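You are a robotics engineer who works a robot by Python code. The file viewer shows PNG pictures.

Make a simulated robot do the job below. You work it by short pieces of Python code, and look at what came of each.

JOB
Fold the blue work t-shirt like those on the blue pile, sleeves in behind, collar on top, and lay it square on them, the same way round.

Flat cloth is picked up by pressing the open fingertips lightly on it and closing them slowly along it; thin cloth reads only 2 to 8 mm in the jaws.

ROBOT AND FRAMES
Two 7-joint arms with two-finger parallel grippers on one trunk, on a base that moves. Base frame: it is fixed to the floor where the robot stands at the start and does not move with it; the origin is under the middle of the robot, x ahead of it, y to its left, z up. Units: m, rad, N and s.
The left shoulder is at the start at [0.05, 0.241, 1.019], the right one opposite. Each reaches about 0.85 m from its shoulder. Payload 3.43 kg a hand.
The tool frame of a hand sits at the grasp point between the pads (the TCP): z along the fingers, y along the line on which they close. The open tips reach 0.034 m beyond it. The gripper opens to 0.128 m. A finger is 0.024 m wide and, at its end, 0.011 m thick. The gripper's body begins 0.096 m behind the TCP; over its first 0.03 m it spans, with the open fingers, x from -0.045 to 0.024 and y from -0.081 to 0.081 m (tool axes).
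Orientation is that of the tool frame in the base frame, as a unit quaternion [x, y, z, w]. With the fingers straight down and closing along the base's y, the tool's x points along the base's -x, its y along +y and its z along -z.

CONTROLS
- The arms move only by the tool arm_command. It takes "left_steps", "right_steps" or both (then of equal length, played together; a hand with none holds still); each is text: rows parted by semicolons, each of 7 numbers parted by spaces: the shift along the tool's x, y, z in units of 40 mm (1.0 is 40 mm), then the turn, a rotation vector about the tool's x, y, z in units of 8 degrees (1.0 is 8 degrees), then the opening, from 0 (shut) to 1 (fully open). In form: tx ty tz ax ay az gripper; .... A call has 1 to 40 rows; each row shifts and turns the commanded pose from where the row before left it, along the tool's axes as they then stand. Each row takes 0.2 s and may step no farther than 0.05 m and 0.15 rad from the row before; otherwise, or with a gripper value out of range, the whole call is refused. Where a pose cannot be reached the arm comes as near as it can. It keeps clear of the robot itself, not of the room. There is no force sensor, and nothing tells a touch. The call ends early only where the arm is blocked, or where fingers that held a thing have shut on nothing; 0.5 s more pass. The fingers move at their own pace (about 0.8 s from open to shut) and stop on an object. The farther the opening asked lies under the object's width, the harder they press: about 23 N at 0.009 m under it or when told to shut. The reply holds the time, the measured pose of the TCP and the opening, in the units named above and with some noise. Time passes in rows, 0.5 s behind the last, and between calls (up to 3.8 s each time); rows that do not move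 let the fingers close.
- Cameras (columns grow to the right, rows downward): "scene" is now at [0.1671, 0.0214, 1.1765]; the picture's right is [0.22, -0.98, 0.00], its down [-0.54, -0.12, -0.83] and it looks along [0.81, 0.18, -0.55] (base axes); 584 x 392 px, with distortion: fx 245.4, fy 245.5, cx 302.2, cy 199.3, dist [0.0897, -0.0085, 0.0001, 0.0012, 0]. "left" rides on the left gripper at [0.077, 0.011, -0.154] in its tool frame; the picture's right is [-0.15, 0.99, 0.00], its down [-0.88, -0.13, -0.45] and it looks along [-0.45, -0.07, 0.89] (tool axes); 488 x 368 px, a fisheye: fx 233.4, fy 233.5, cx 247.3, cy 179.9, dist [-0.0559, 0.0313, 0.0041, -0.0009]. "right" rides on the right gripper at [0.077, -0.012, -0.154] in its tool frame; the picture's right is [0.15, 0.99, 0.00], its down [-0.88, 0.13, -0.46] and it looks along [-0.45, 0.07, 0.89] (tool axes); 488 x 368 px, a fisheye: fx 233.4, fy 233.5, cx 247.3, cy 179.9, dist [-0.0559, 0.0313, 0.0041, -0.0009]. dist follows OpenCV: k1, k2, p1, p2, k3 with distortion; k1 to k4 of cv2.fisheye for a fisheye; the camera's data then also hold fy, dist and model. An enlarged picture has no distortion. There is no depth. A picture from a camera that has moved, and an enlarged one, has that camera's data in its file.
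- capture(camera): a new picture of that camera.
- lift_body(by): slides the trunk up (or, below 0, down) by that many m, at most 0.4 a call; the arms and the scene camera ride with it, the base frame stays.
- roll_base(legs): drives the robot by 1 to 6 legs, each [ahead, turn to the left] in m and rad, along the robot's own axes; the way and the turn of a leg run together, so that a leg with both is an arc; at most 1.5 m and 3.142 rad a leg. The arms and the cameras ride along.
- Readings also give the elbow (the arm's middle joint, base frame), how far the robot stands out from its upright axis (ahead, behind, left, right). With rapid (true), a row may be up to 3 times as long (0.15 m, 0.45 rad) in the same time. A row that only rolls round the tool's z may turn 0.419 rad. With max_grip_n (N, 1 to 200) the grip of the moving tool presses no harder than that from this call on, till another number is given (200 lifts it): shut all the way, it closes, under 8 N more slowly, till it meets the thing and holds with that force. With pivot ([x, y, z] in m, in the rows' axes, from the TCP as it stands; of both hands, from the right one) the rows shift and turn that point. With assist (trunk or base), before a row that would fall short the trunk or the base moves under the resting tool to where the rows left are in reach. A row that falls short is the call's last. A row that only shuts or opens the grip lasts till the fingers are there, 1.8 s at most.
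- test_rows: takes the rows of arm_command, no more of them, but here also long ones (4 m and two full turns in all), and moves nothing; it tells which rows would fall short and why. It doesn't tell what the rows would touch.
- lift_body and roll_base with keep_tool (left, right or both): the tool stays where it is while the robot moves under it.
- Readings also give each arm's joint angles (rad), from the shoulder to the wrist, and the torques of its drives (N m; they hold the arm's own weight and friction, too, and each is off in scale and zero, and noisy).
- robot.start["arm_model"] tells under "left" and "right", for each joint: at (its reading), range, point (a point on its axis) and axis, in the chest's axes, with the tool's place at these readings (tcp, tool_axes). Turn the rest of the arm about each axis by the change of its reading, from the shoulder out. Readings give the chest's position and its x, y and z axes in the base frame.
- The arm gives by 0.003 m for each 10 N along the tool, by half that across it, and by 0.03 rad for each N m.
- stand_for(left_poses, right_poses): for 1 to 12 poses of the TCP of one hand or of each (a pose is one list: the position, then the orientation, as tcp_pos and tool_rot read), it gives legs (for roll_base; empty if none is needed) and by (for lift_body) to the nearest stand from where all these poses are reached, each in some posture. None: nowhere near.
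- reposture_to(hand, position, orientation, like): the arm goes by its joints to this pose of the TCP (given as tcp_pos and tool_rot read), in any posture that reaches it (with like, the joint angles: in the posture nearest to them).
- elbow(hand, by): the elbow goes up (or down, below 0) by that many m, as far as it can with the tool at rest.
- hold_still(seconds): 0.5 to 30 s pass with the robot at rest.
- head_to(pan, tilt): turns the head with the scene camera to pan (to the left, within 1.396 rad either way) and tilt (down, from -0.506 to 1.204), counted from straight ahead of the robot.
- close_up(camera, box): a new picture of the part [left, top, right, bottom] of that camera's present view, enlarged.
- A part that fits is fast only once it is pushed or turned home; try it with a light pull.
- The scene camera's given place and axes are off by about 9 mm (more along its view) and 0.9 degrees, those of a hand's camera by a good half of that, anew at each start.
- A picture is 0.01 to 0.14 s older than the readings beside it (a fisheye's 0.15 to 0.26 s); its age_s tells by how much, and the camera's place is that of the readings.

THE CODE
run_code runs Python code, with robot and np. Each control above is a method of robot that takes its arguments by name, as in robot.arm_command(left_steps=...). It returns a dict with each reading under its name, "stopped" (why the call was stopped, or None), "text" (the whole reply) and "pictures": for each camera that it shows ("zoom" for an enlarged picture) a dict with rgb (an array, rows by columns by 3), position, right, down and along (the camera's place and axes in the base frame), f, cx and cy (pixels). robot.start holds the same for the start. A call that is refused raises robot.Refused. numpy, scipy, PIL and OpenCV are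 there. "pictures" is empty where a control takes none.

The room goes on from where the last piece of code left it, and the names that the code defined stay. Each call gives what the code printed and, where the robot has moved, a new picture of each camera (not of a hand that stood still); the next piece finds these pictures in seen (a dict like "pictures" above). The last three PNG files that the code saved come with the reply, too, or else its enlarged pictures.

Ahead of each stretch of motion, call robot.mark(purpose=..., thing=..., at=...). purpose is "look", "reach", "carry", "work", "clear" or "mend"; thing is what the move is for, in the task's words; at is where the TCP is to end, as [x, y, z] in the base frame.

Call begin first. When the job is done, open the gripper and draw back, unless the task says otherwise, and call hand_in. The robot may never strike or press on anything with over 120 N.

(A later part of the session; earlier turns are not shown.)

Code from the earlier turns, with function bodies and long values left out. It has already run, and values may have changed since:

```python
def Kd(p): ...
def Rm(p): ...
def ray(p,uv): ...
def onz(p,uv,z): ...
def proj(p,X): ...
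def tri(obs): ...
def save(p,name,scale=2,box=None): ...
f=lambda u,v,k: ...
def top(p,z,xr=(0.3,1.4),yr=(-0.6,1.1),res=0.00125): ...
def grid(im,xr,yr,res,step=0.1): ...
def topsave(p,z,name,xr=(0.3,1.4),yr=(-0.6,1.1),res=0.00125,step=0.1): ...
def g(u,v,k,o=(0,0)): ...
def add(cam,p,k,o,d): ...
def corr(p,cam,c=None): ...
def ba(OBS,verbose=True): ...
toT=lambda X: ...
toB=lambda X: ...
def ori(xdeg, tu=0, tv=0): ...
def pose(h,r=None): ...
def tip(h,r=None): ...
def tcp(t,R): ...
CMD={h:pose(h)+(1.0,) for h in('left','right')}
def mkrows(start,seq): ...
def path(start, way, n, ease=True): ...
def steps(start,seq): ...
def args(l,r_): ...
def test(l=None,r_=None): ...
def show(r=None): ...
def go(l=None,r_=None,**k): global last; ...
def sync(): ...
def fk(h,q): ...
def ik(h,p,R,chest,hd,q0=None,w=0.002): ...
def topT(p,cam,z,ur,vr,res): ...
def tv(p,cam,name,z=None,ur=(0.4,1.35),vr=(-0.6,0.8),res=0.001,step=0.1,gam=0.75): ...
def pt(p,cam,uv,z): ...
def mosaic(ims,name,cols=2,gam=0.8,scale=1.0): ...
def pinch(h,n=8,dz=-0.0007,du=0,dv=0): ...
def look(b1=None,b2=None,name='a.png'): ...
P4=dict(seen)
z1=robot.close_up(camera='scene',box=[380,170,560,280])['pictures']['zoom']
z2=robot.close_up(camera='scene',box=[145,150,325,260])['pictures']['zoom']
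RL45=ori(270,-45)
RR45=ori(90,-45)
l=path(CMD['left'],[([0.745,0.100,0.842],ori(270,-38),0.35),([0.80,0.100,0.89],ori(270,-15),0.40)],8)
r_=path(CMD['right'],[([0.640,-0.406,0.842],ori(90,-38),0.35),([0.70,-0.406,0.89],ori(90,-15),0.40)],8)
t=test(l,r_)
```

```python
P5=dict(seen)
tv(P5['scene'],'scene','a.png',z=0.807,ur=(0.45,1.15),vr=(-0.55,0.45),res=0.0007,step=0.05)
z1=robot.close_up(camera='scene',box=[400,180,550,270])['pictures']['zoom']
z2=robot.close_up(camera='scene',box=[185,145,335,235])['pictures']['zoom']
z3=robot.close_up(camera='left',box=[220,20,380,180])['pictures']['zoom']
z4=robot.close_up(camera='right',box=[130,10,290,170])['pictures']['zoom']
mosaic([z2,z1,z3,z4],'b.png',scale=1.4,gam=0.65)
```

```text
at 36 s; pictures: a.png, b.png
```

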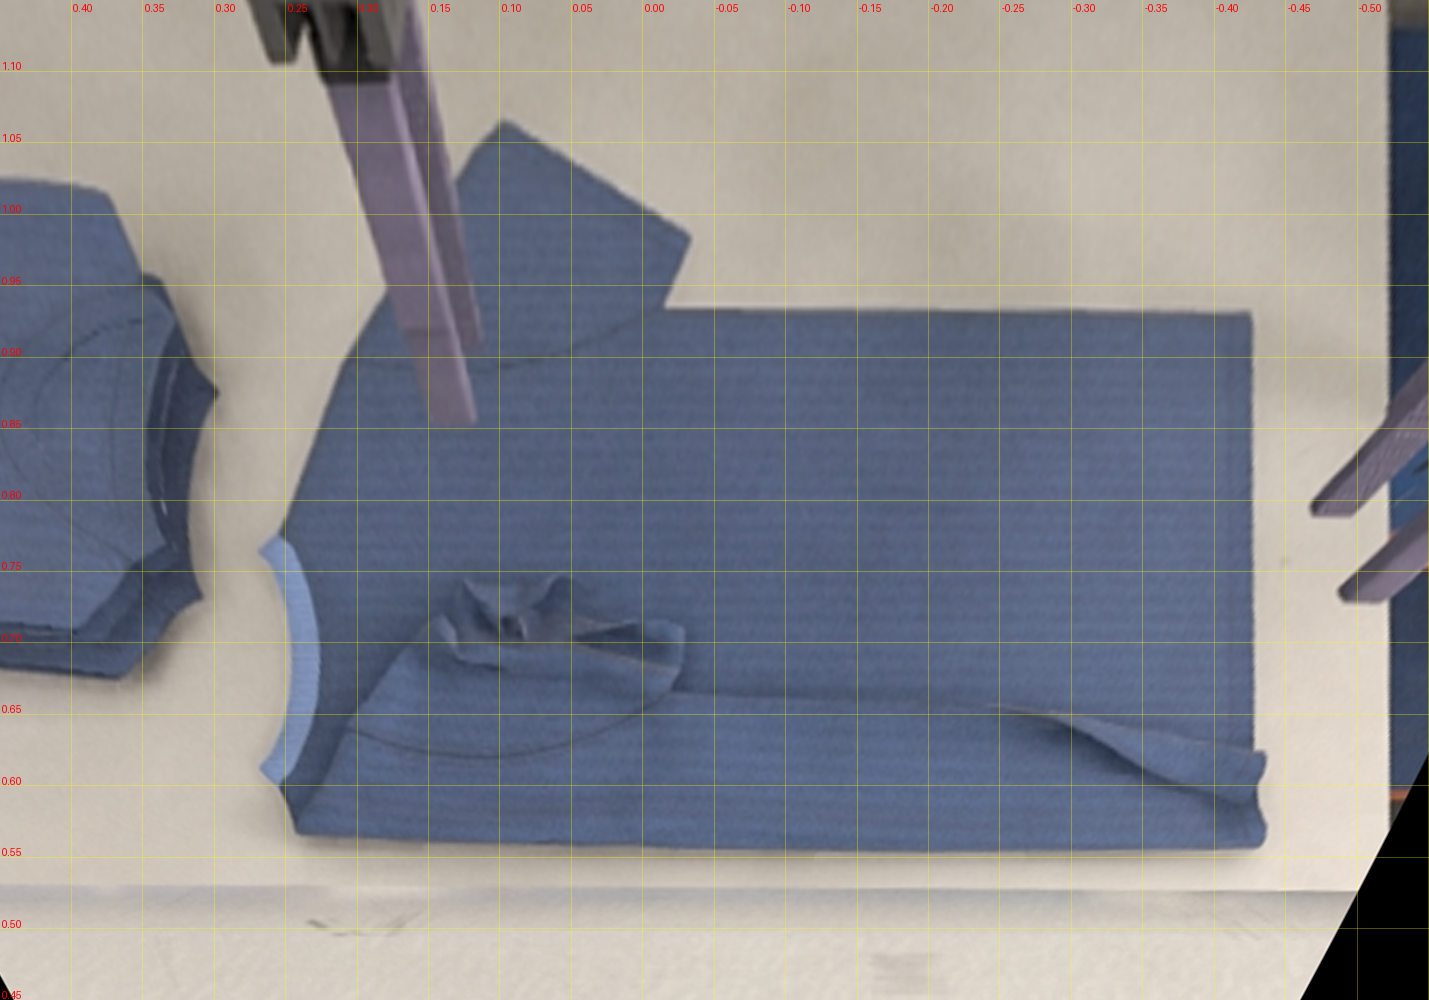

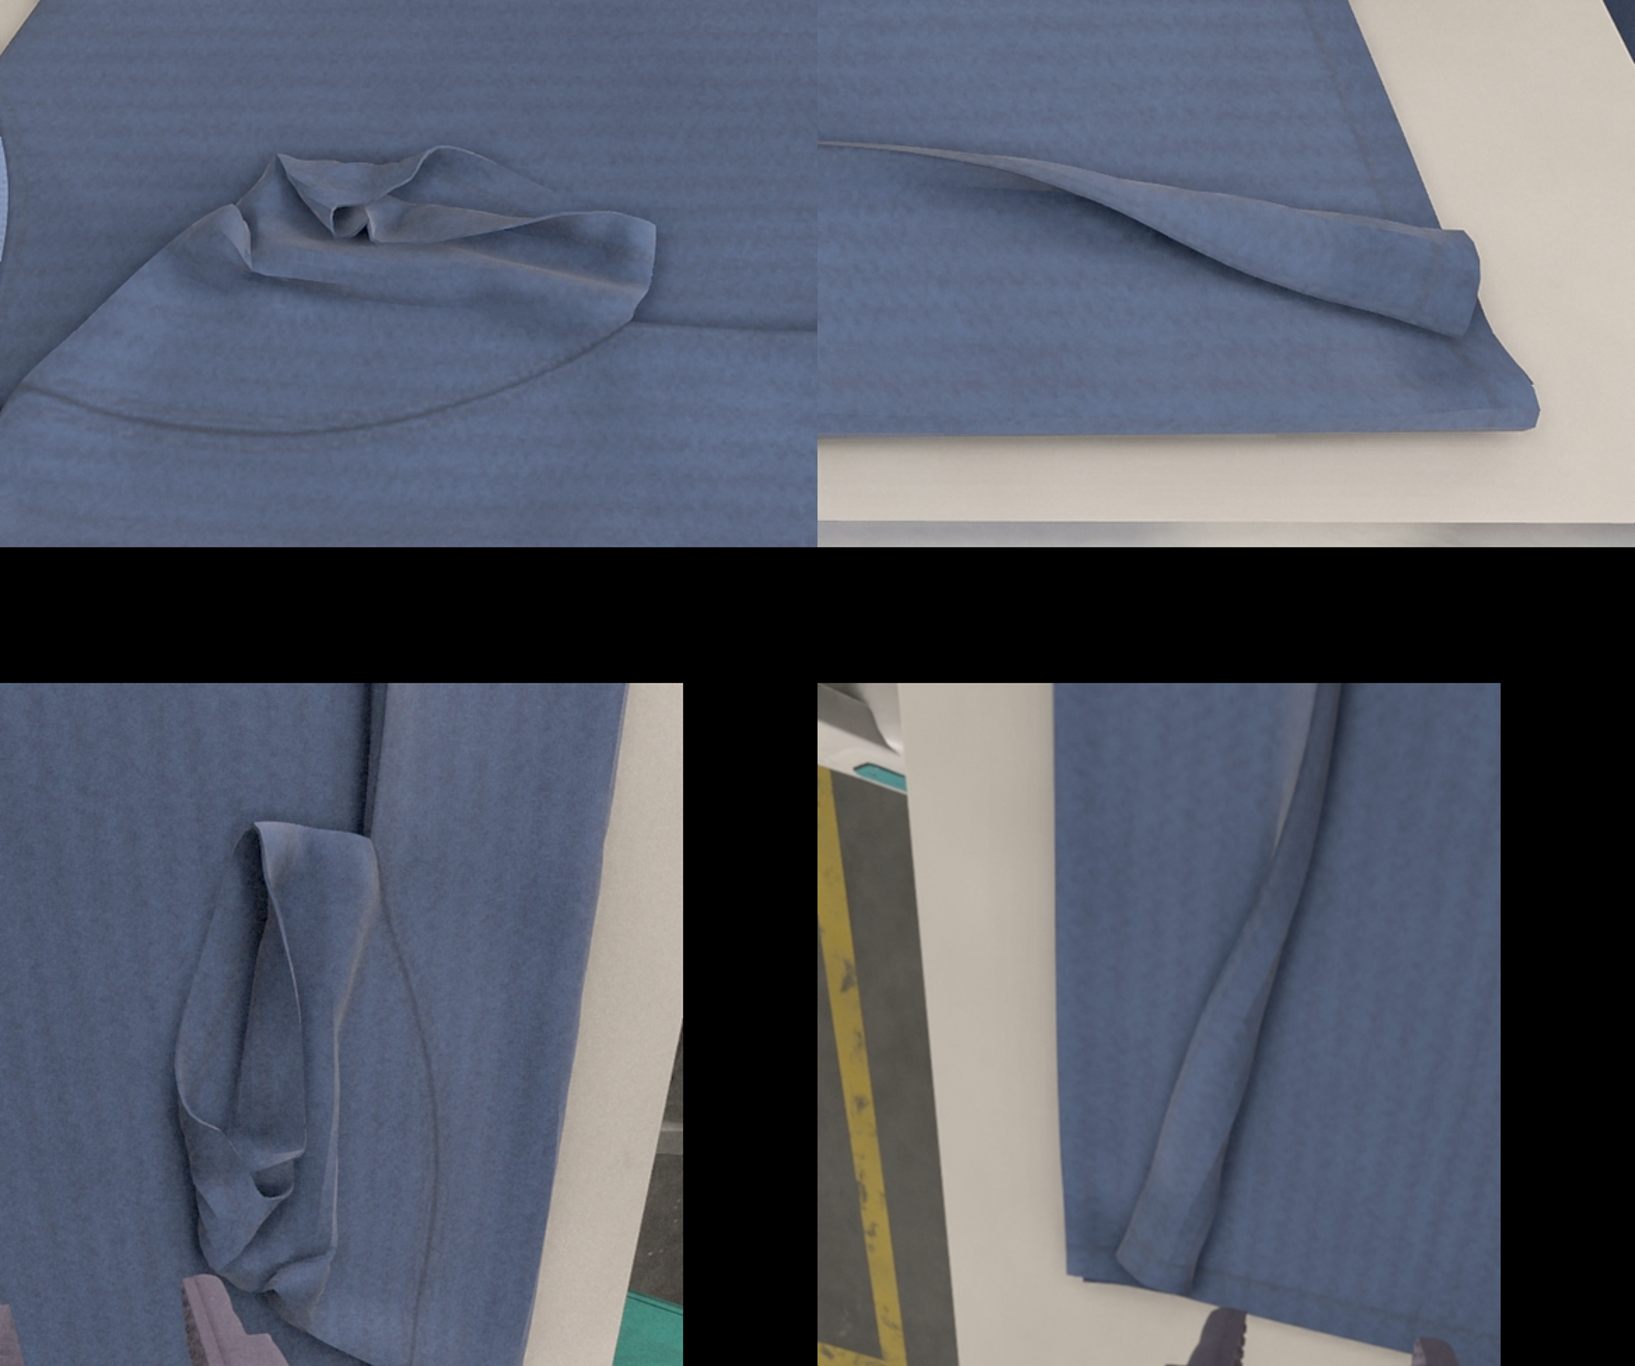

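```python
def mz(u,v,cx=0,cy=0,k=1.4): return g(u-cx,v-cy,k)
c1,c2,c3,c4=corr(z1,'scene'),corr(z2,'scene'),corr(z3,'left'),corr(z4,'right')
def T(n,*obs):
    X,e=tri(obs);print(n,toT(X),np.round(e,4));return toT(X)
T('curl corner',(c1,mz(1465,336,818)),(c4,mz(1117,1255,818,683)))
T('curl bend',(c1,mz(1466,231,818)),(c4,mz(1190,1290,818,683)))
T('fold corner',(c1,mz(1538,415,818)),(c4,mz(1067,1274,818,683)))
T('sleeve inner',(c2,mz(655,226)),(c3,mz(257,823,0,683)))
T('armpit',(c2,mz(632,320)),(c3,mz(372,842,0,683)))
T('tip',(c2,mz(333,234)),(c3,mz(290,1195,0,683)))
T('tip2',(c2,mz(278,155)),(c3,mz(228,1266,0,683)))
T('pleat',(c2,mz(252,270)),(c3,mz(333,1248,0,683)))
T('pleat2',(c2,mz(235,205)),(c3,mz(272,1295,0,683)))
T('cuff far',(c2,mz(440,147)),(c3,mz(185,1110,0,683)))
save((255*(z3['rgb']/255.)**0.6),'a.png',4,box=(100,80,320,488))
z5=robot.close_up(camera='scene',box=[215,155,312,205])['pictures']['zoom'];save((255*(z5['rgb']/255.)**0.6),'b.png',2.5)
```

```text
curl corner [ 0.5848 -0.4161  0.8128] [0.0001 0.0001]
curl bend [ 0.6207 -0.425   0.8159] [0.0024 0.0024]
fold corner [ 0.5591 -0.4309  0.8115] [0.0003 0.0003]
sleeve inner [ 0.704  -0.0289  0.8154] [0.0001 0.0001]
armpit [ 0.6618 -0.0196  0.817 ] [0.0004 0.0004]
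tip [0.6981 0.0956 0.819 ] [0.0007 0.0007]
tip2 [0.7301 0.118  0.8253] [0.0003 0.0003]
pleat [0.6802 0.1227 0.8221] [0.0003 0.0003]
pleat2 [0.7097 0.1349 0.8221] [0.0017 0.0017]
cuff far [0.7394 0.0562 0.8177] [0.0004 0.0004]
at 36 s; pictures: a.png, b.png
```

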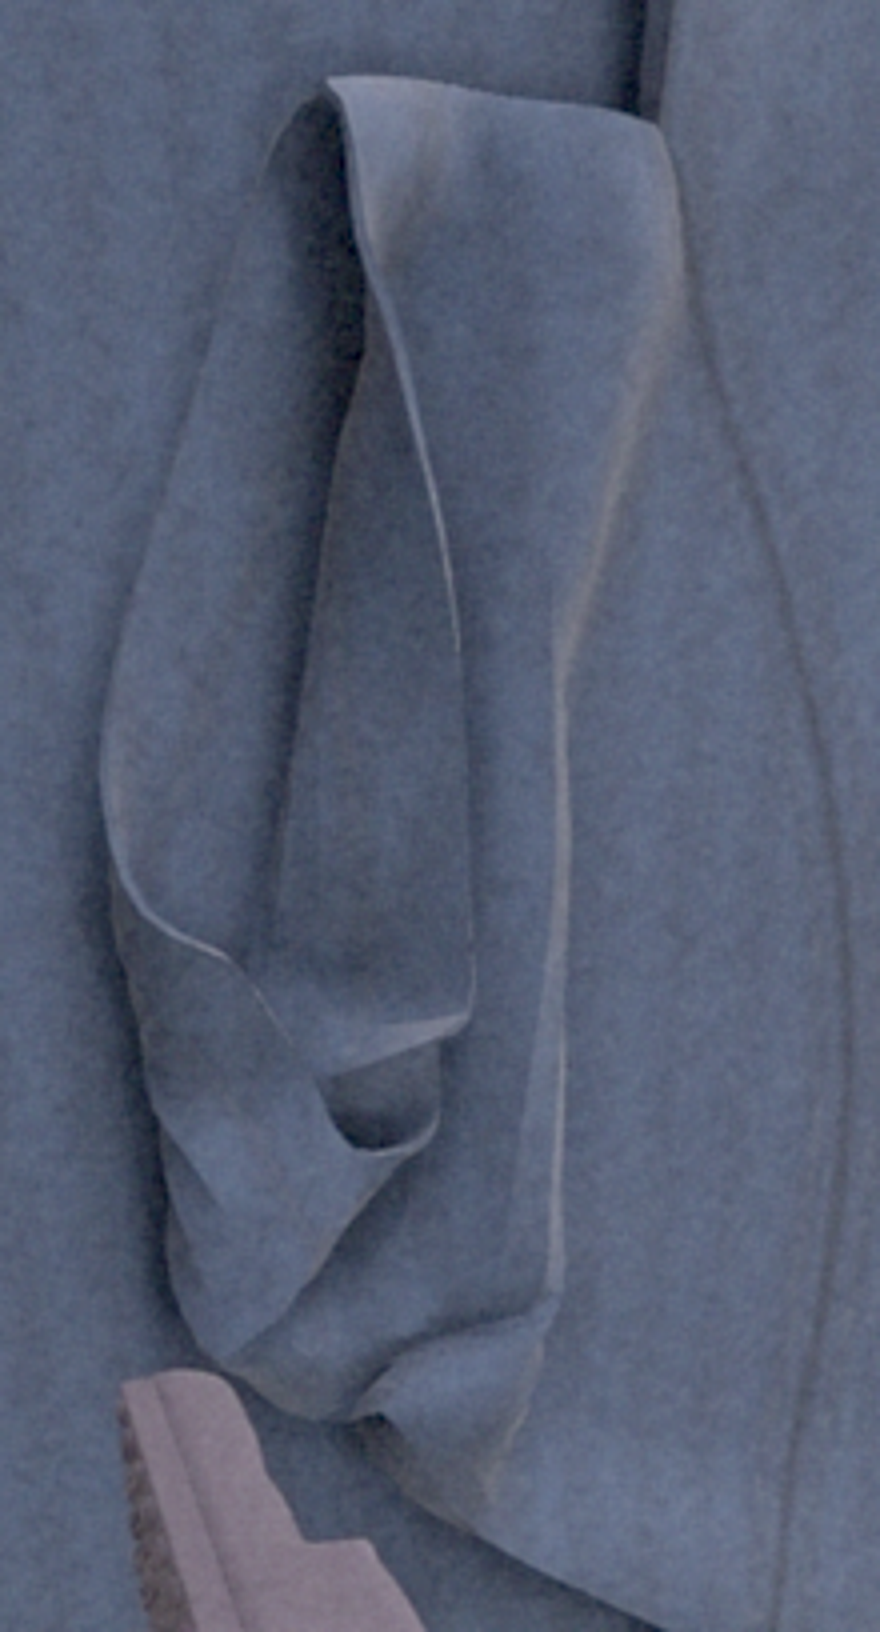

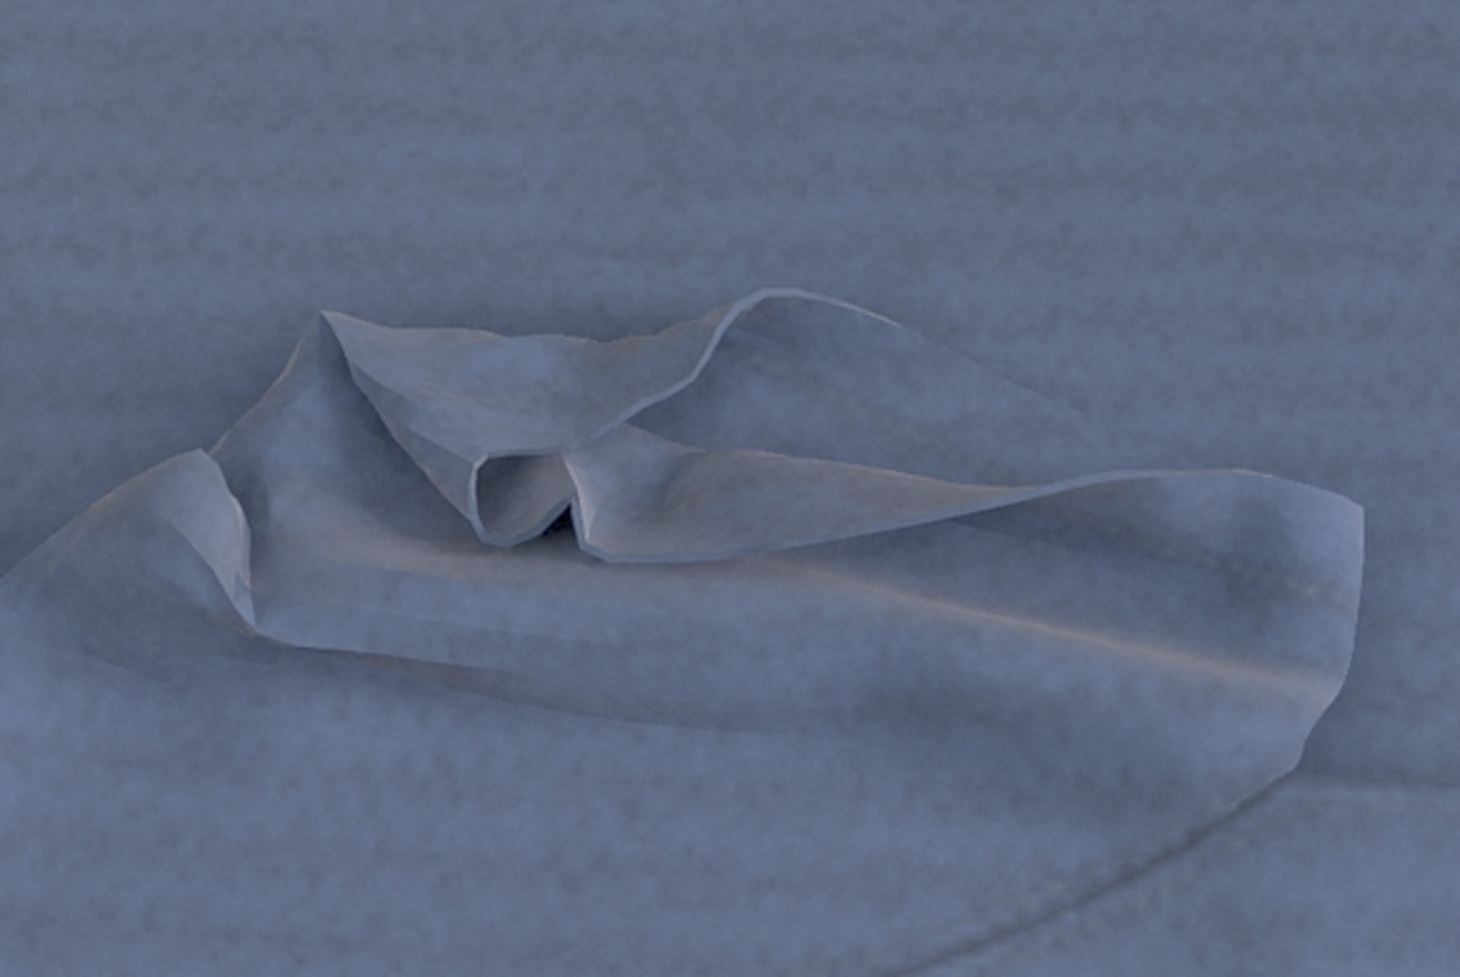

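```python
tb=12;gp=0.55;hg=gp*0.128/2
off=hg*np.array([np.cos(np.radians(tb)),0,np.sin(np.radians(tb))])
BL=ori(270,tb);BR=ori(90,tb)
l=path(CMD['left'],[(np.array([0.675,0.102,0.845])+off,ori(270,8),gp),(np.array([0.668,0.102,0.812])+off,BL,gp)],9)
r_=path(CMD['right'],[(np.array([0.585,-0.408,0.845])+off,ori(90,8),gp),(np.array([0.578,-0.408,0.8095])+off,BR,gp)],9)
t=test(l,r_)
if 'every row' in t['text']:
    robot.mark(purpose='mend',thing='smooth the curled sleeve end and hem corner of the blue work t-shirt',at=list(toB(l[-1][0])))
    go(l,r_)
    look([185,130,335,235],[420,180,570,270])
```

```text
left 9 [0.022 0.068]
right 9 [0.02  0.069]
every row is in reach
t 38.4 stopped None
left tip [0.7016 0.1017 0.8191] err [-0.8252 -0.2692 -0.1755] rot 0.002 gap 0.0716 
   q [1.902, 0.49, -2.208, 2.089, -1.778, 1.018, 0.061] tau [11.69, -0.07, 4.09, -0.3, -0.03, 0.0, -0.12] elb [0.6073 0.3554 1.24  ]
right tip [ 0.6122 -0.4074  0.8174] err [-0.1917  0.5576  0.6245] rot 0.003 gap 0.0714 
   q [1.881, 1.719, -2.168, 2.321, -1.934, 1.225, -0.909] tau [3.16, -5.06, 3.03, 0.94, 0.1, -0.1, 0.04] elb [ 0.3078 -0.5652  1.14  ]
base [ 0.2872 -0.0181] -0.007 chest [ 0.2854 -0.015   1.1593] out [0.46, 0.28, 0.44, 0.62]
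at 38 s; pictures: scene, right, left, a.png
```

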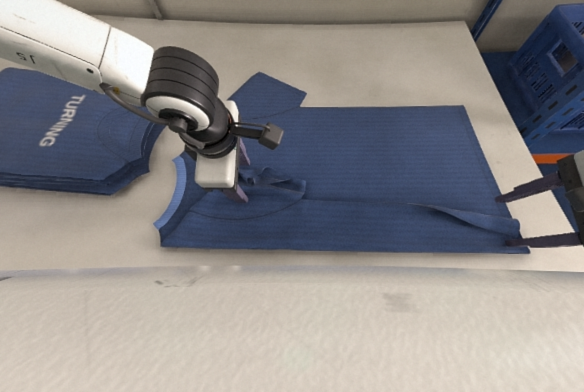

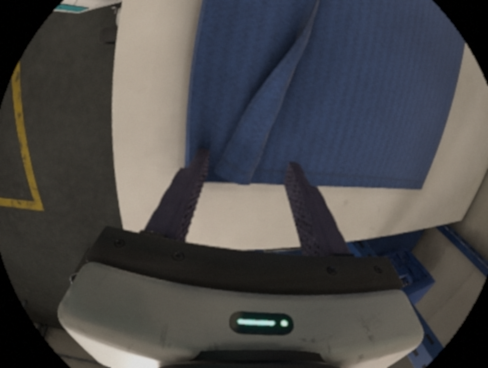

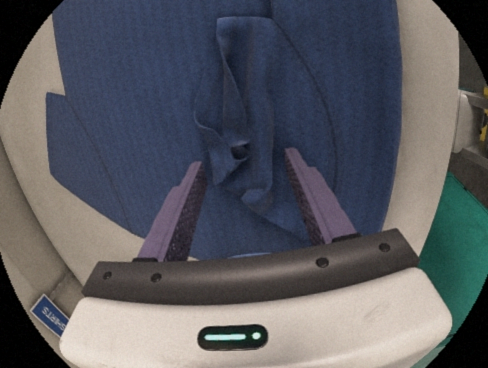

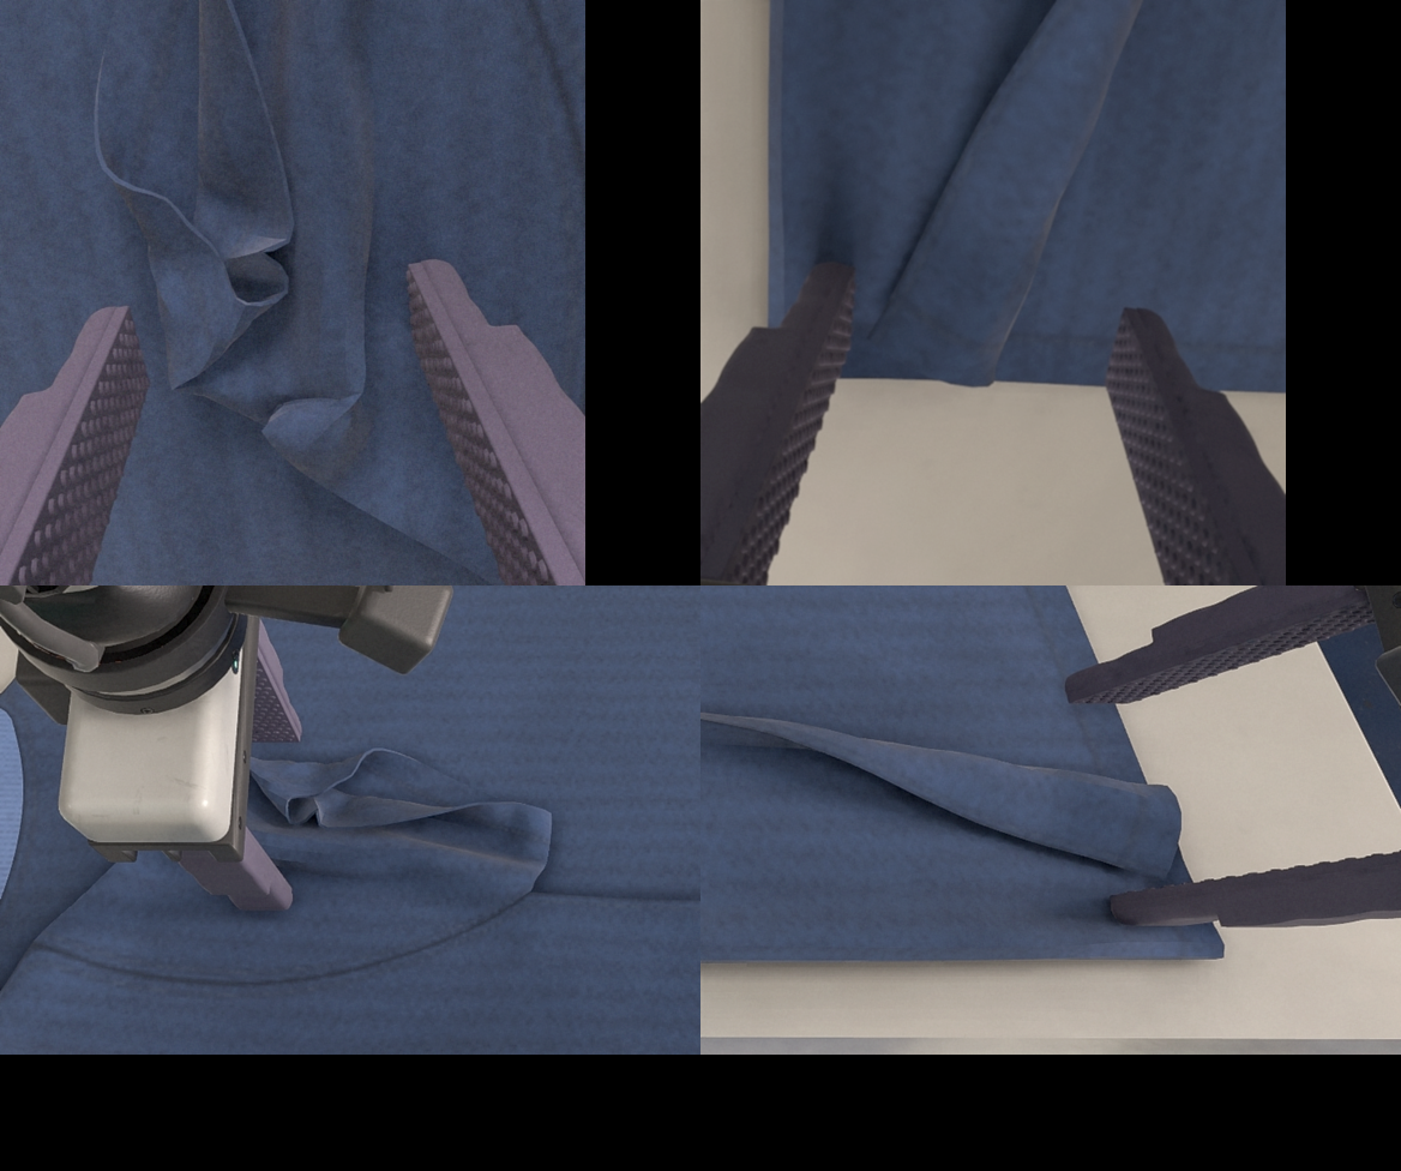

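```python
l=path(CMD['left'],[(np.array([0.745,0.102,0.812])+off,BL,gp)],8)
r_=path(CMD['right'],[(np.array([0.640,-0.408,0.8105])+off,BR,gp)],8)
robot.mark(purpose='mend',thing='smooth the curled sleeve end and hem corner of the blue work t-shirt',at=list(toB(l[-1][0])))
go(l,r_)
look([185,130,335,235],[420,180,570,270])
```

```text
t 40.4 stopped None
left tip [0.7786 0.102  0.8193] err [-0.7809 -0.0875  0.0245] rot 0.003 gap 0.0716 
   q [1.843, 0.452, -2.162, 1.792, -1.642, 1.011, -0.22] tau [13.19, 0.82, 4.35, -0.64, -0.34, -0.12, 0.0] elb [0.6162 0.3442 1.225 ]
right tip [ 0.6741 -0.4072  0.8182] err [-0.2341  0.7282  0.4245] rot 0.003 gap 0.0714 
   q [1.857, 1.491, -2.142, 2.128, -1.84, 1.154, -0.888] tau [5.38, -3.79, 3.41, 0.75, -0.07, -0.32, 0.14] elb [ 0.3742 -0.5639  1.161 ]
base [ 0.2872 -0.0181] -0.007 chest [ 0.2853 -0.015   1.1593] out [0.54, 0.28, 0.43, 0.61]
at 41 s; pictures: scene, right, left, a.png
```

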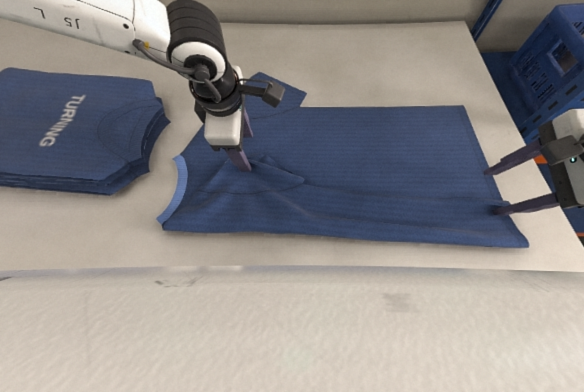

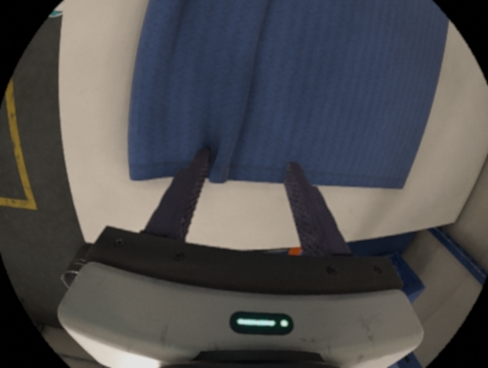

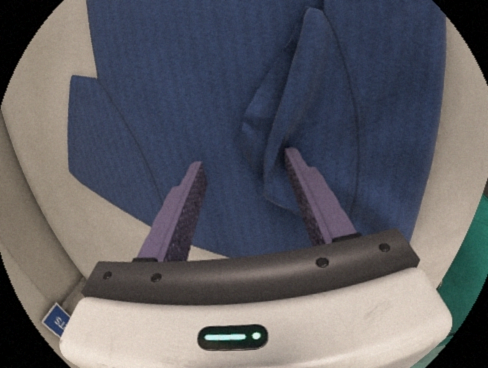

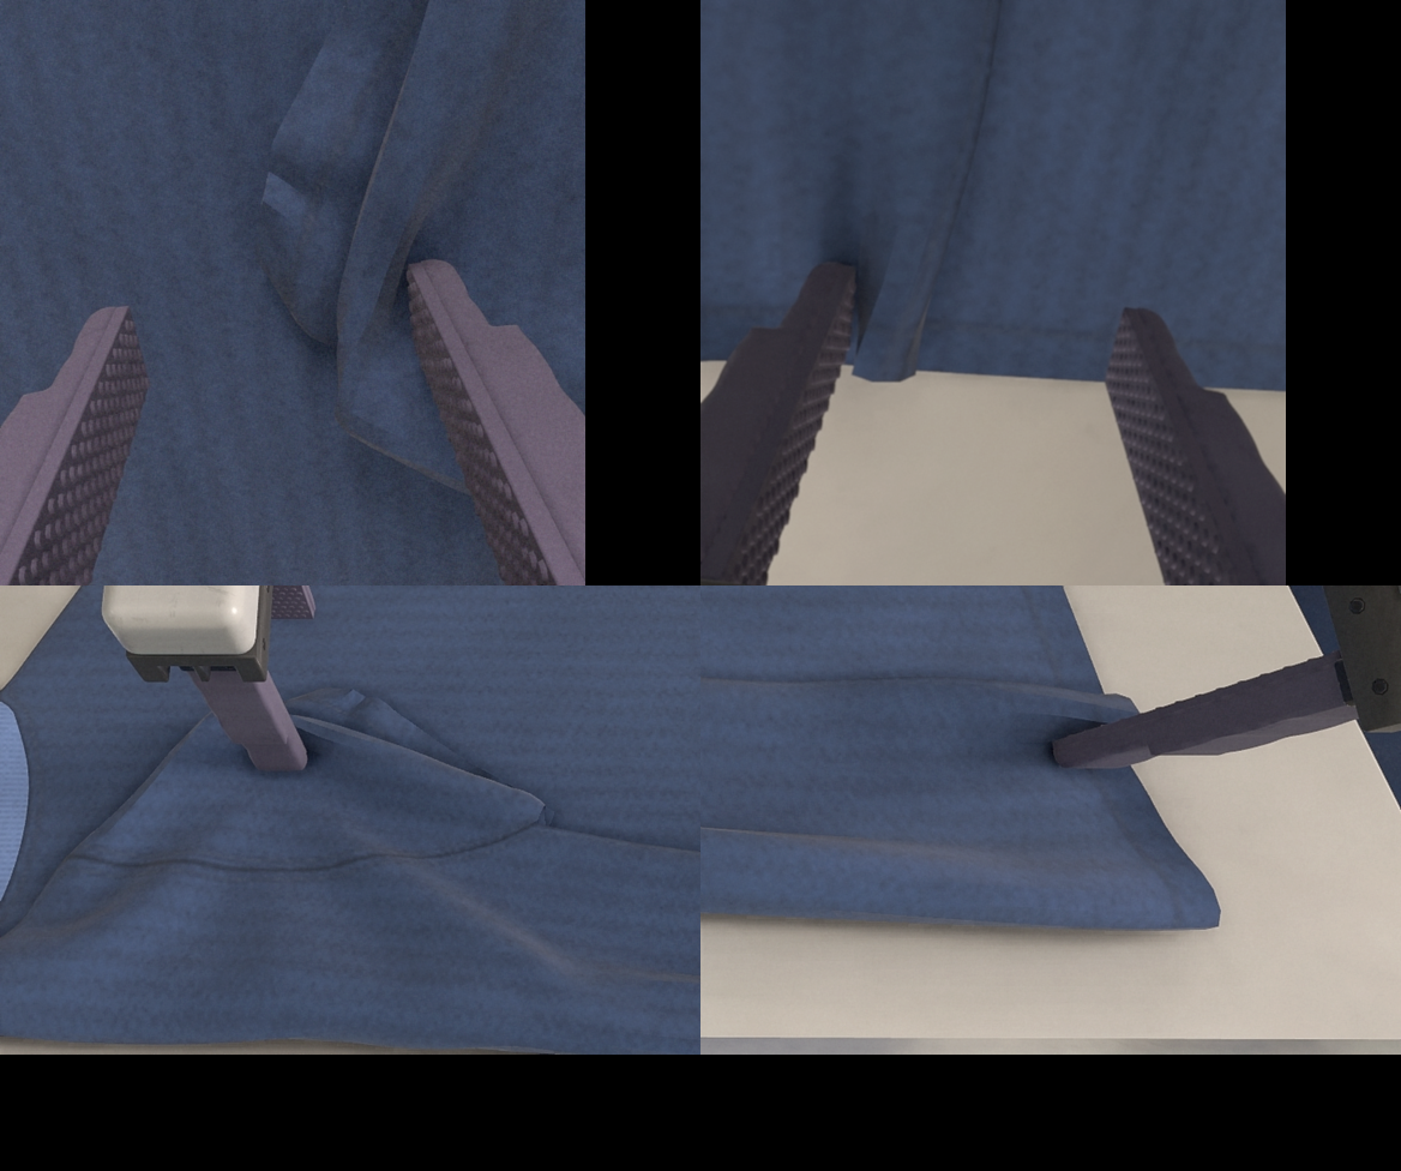

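```python
P6=dict(seen)
z=robot.close_up(camera='scene',box=[140,120,350,260])['pictures']['zoom']
zz=robot.close_up(camera='scene',box=[330,120,540,260])['pictures']['zoom']
tv(P6['scene'],'scene','a.png',z=0.807,ur=(0.45,1.15),vr=(-0.55,0.45),res=0.0007,step=0.05)
def enh(p,lo=30,hi=130):
    a=np.asarray(p['rgb'] if isinstance(p,dict) else p).astype(float)
    return np.clip((a-lo*np.array([.7,.85,1.2]))/(hi-lo)*255,0,255).astype(np.uint8)
mosaic([enh(z),enh(zz)],'b.png',scale=1.5,gam=1)
```

```text
at 41 s; pictures: a.png, b.png
```

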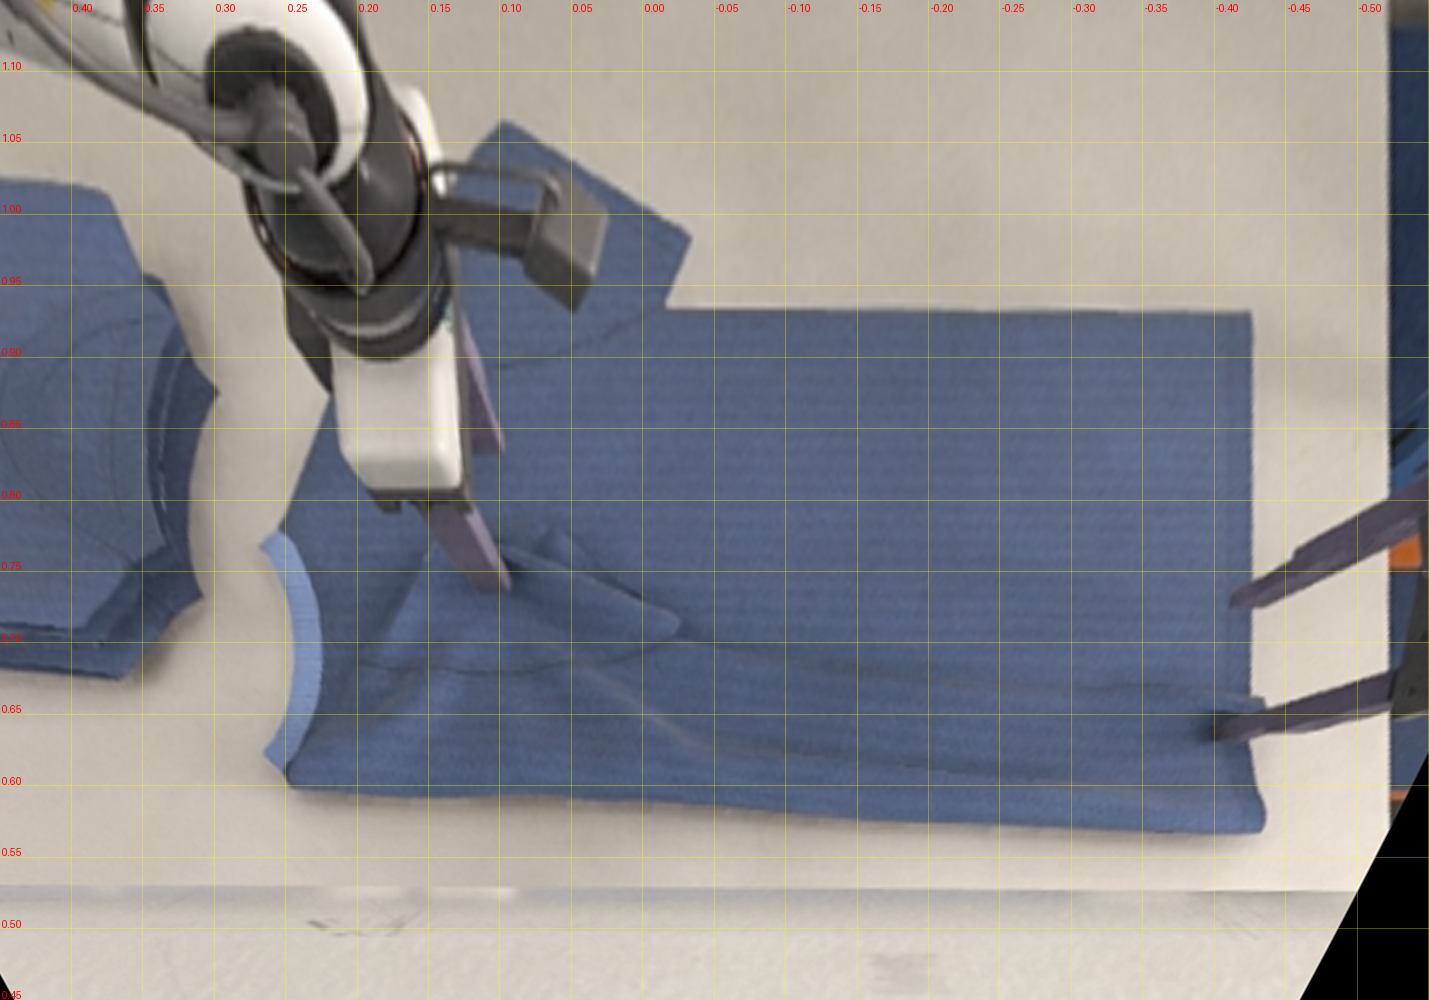

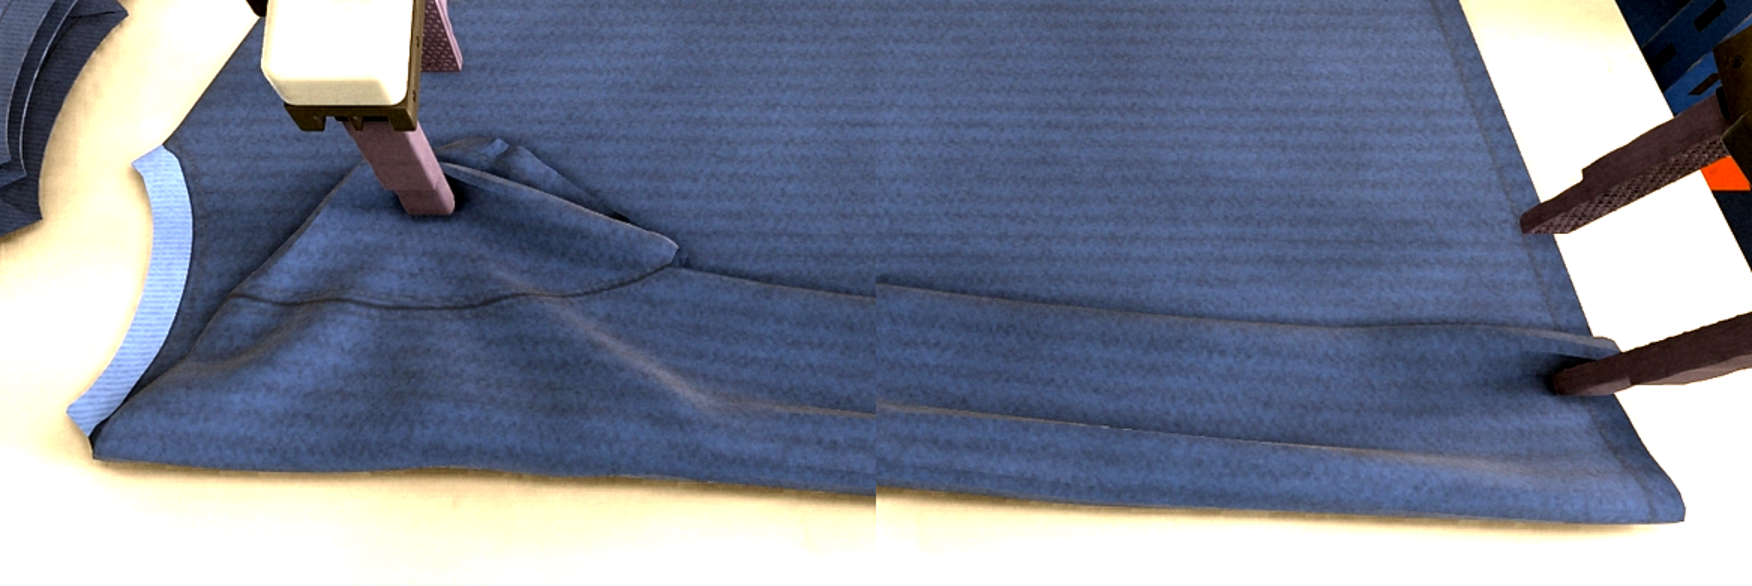

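```python
l=path(CMD['left'],[(np.array([0.695,0.102,0.812])+off,BL,gp)],7)
r_=path(CMD['right'],[(np.array([0.648,-0.411,0.8145])+off,BR,gp),(np.array([0.672,-0.411,0.8165])+off,BR,gp)],7)
robot.mark(purpose='mend',thing='roll the near fold of the blue work t-shirt back to its line',at=list(toB(l[-1][0])))
go(l,r_)
def views(name='b.png',b1=[140,120,350,260],b2=[330,120,540,260]):
    z=robot.close_up(camera='scene',box=b1)['pictures']['zoom']
    zz=robot.close_up(camera='scene',box=b2)['pictures']['zoom']
    h=[robot.close_up(camera=c,box=[150,40,350,220])['pictures']['zoom'] for c in('left','right')]
    mosaic([enh(i,20,150) for i in(z,zz,*h)],name,scale=1.4,gam=1);return z,zz,*h
Z=views()
```

```text
t 42.3 stopped None
left tip [0.729  0.102  0.8195] err [-0.5034  0.0133  0.1245] rot 0.002 gap 0.0716 
   q [1.887, 0.482, -2.196, 1.99, -1.733, 1.009, -0.037] tau [11.83, 0.22, 4.42, -0.74, -0.06, 0.03, -0.07] elb [0.6098 0.3535 1.236 ]
right tip [ 0.7067 -0.4111  0.8243] err [ 0.2926 -0.1256  0.5245] rot 0.003 gap 0.0714 
   q [1.848, 1.398, -2.117, 2.012, -1.775, 1.136, -0.923] tau [6.51, -3.77, 3.46, 0.39, -0.04, -0.27, 0.1] elb [ 0.4019 -0.5589  1.169 ]
base [ 0.2872 -0.0181] -0.007 chest [ 0.2854 -0.015   1.1597] out [0.49, 0.28, 0.44, 0.61]
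at 42 s; pictures: scene, right, left, b.png
```

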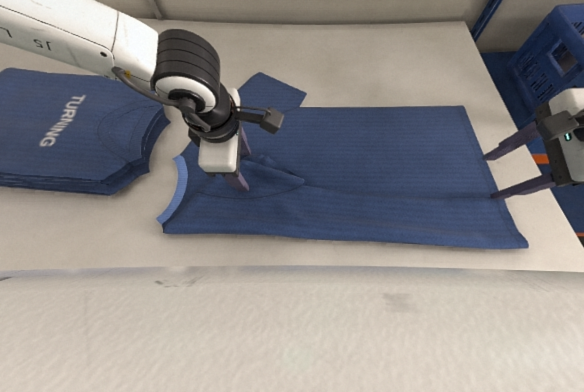

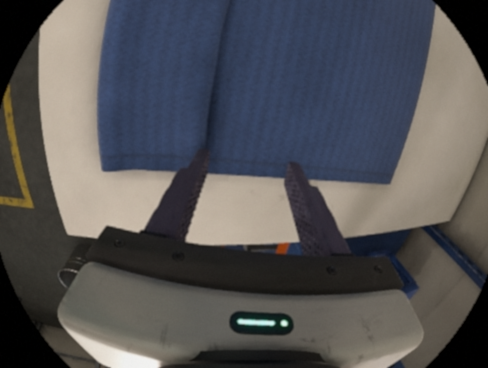

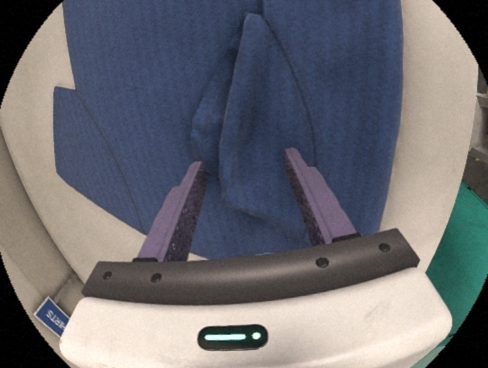

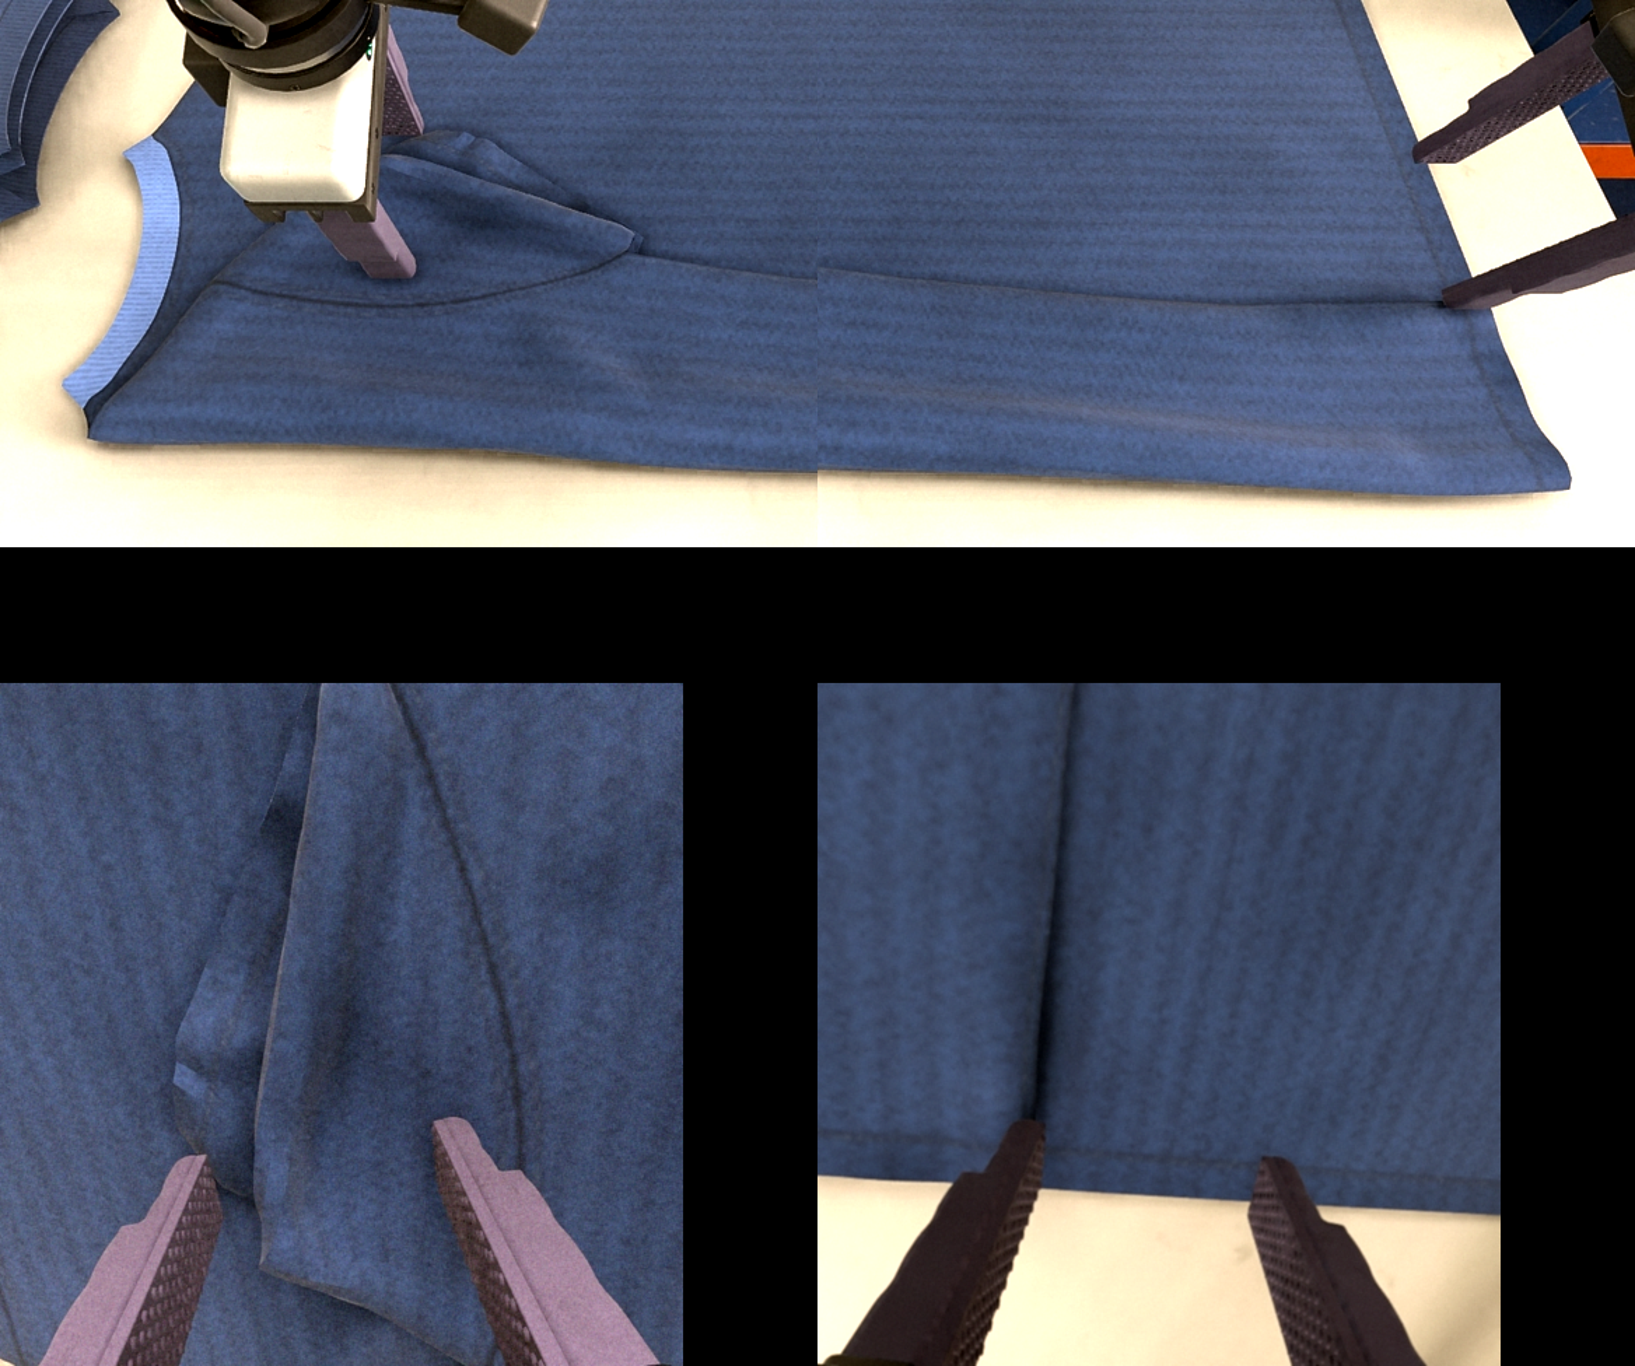

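```python
za=robot.close_up(camera='left',box=[175,70,285,215])['pictures']['zoom']
zb=robot.close_up(camera='scene',box=[225,140,322,205])['pictures']['zoom']
save(enh(za,15,130),'a.png',2.5);save(enh(zb,15,130),'b.png',2.5)
tv(seen['scene'],'scene','c.png',z=0.807,ur=(0.5,1.0),vr=(-0.5,0.35),res=0.0006,step=0.05)
```

```text
at 42 s; pictures: a.png, b.png, c.png
```

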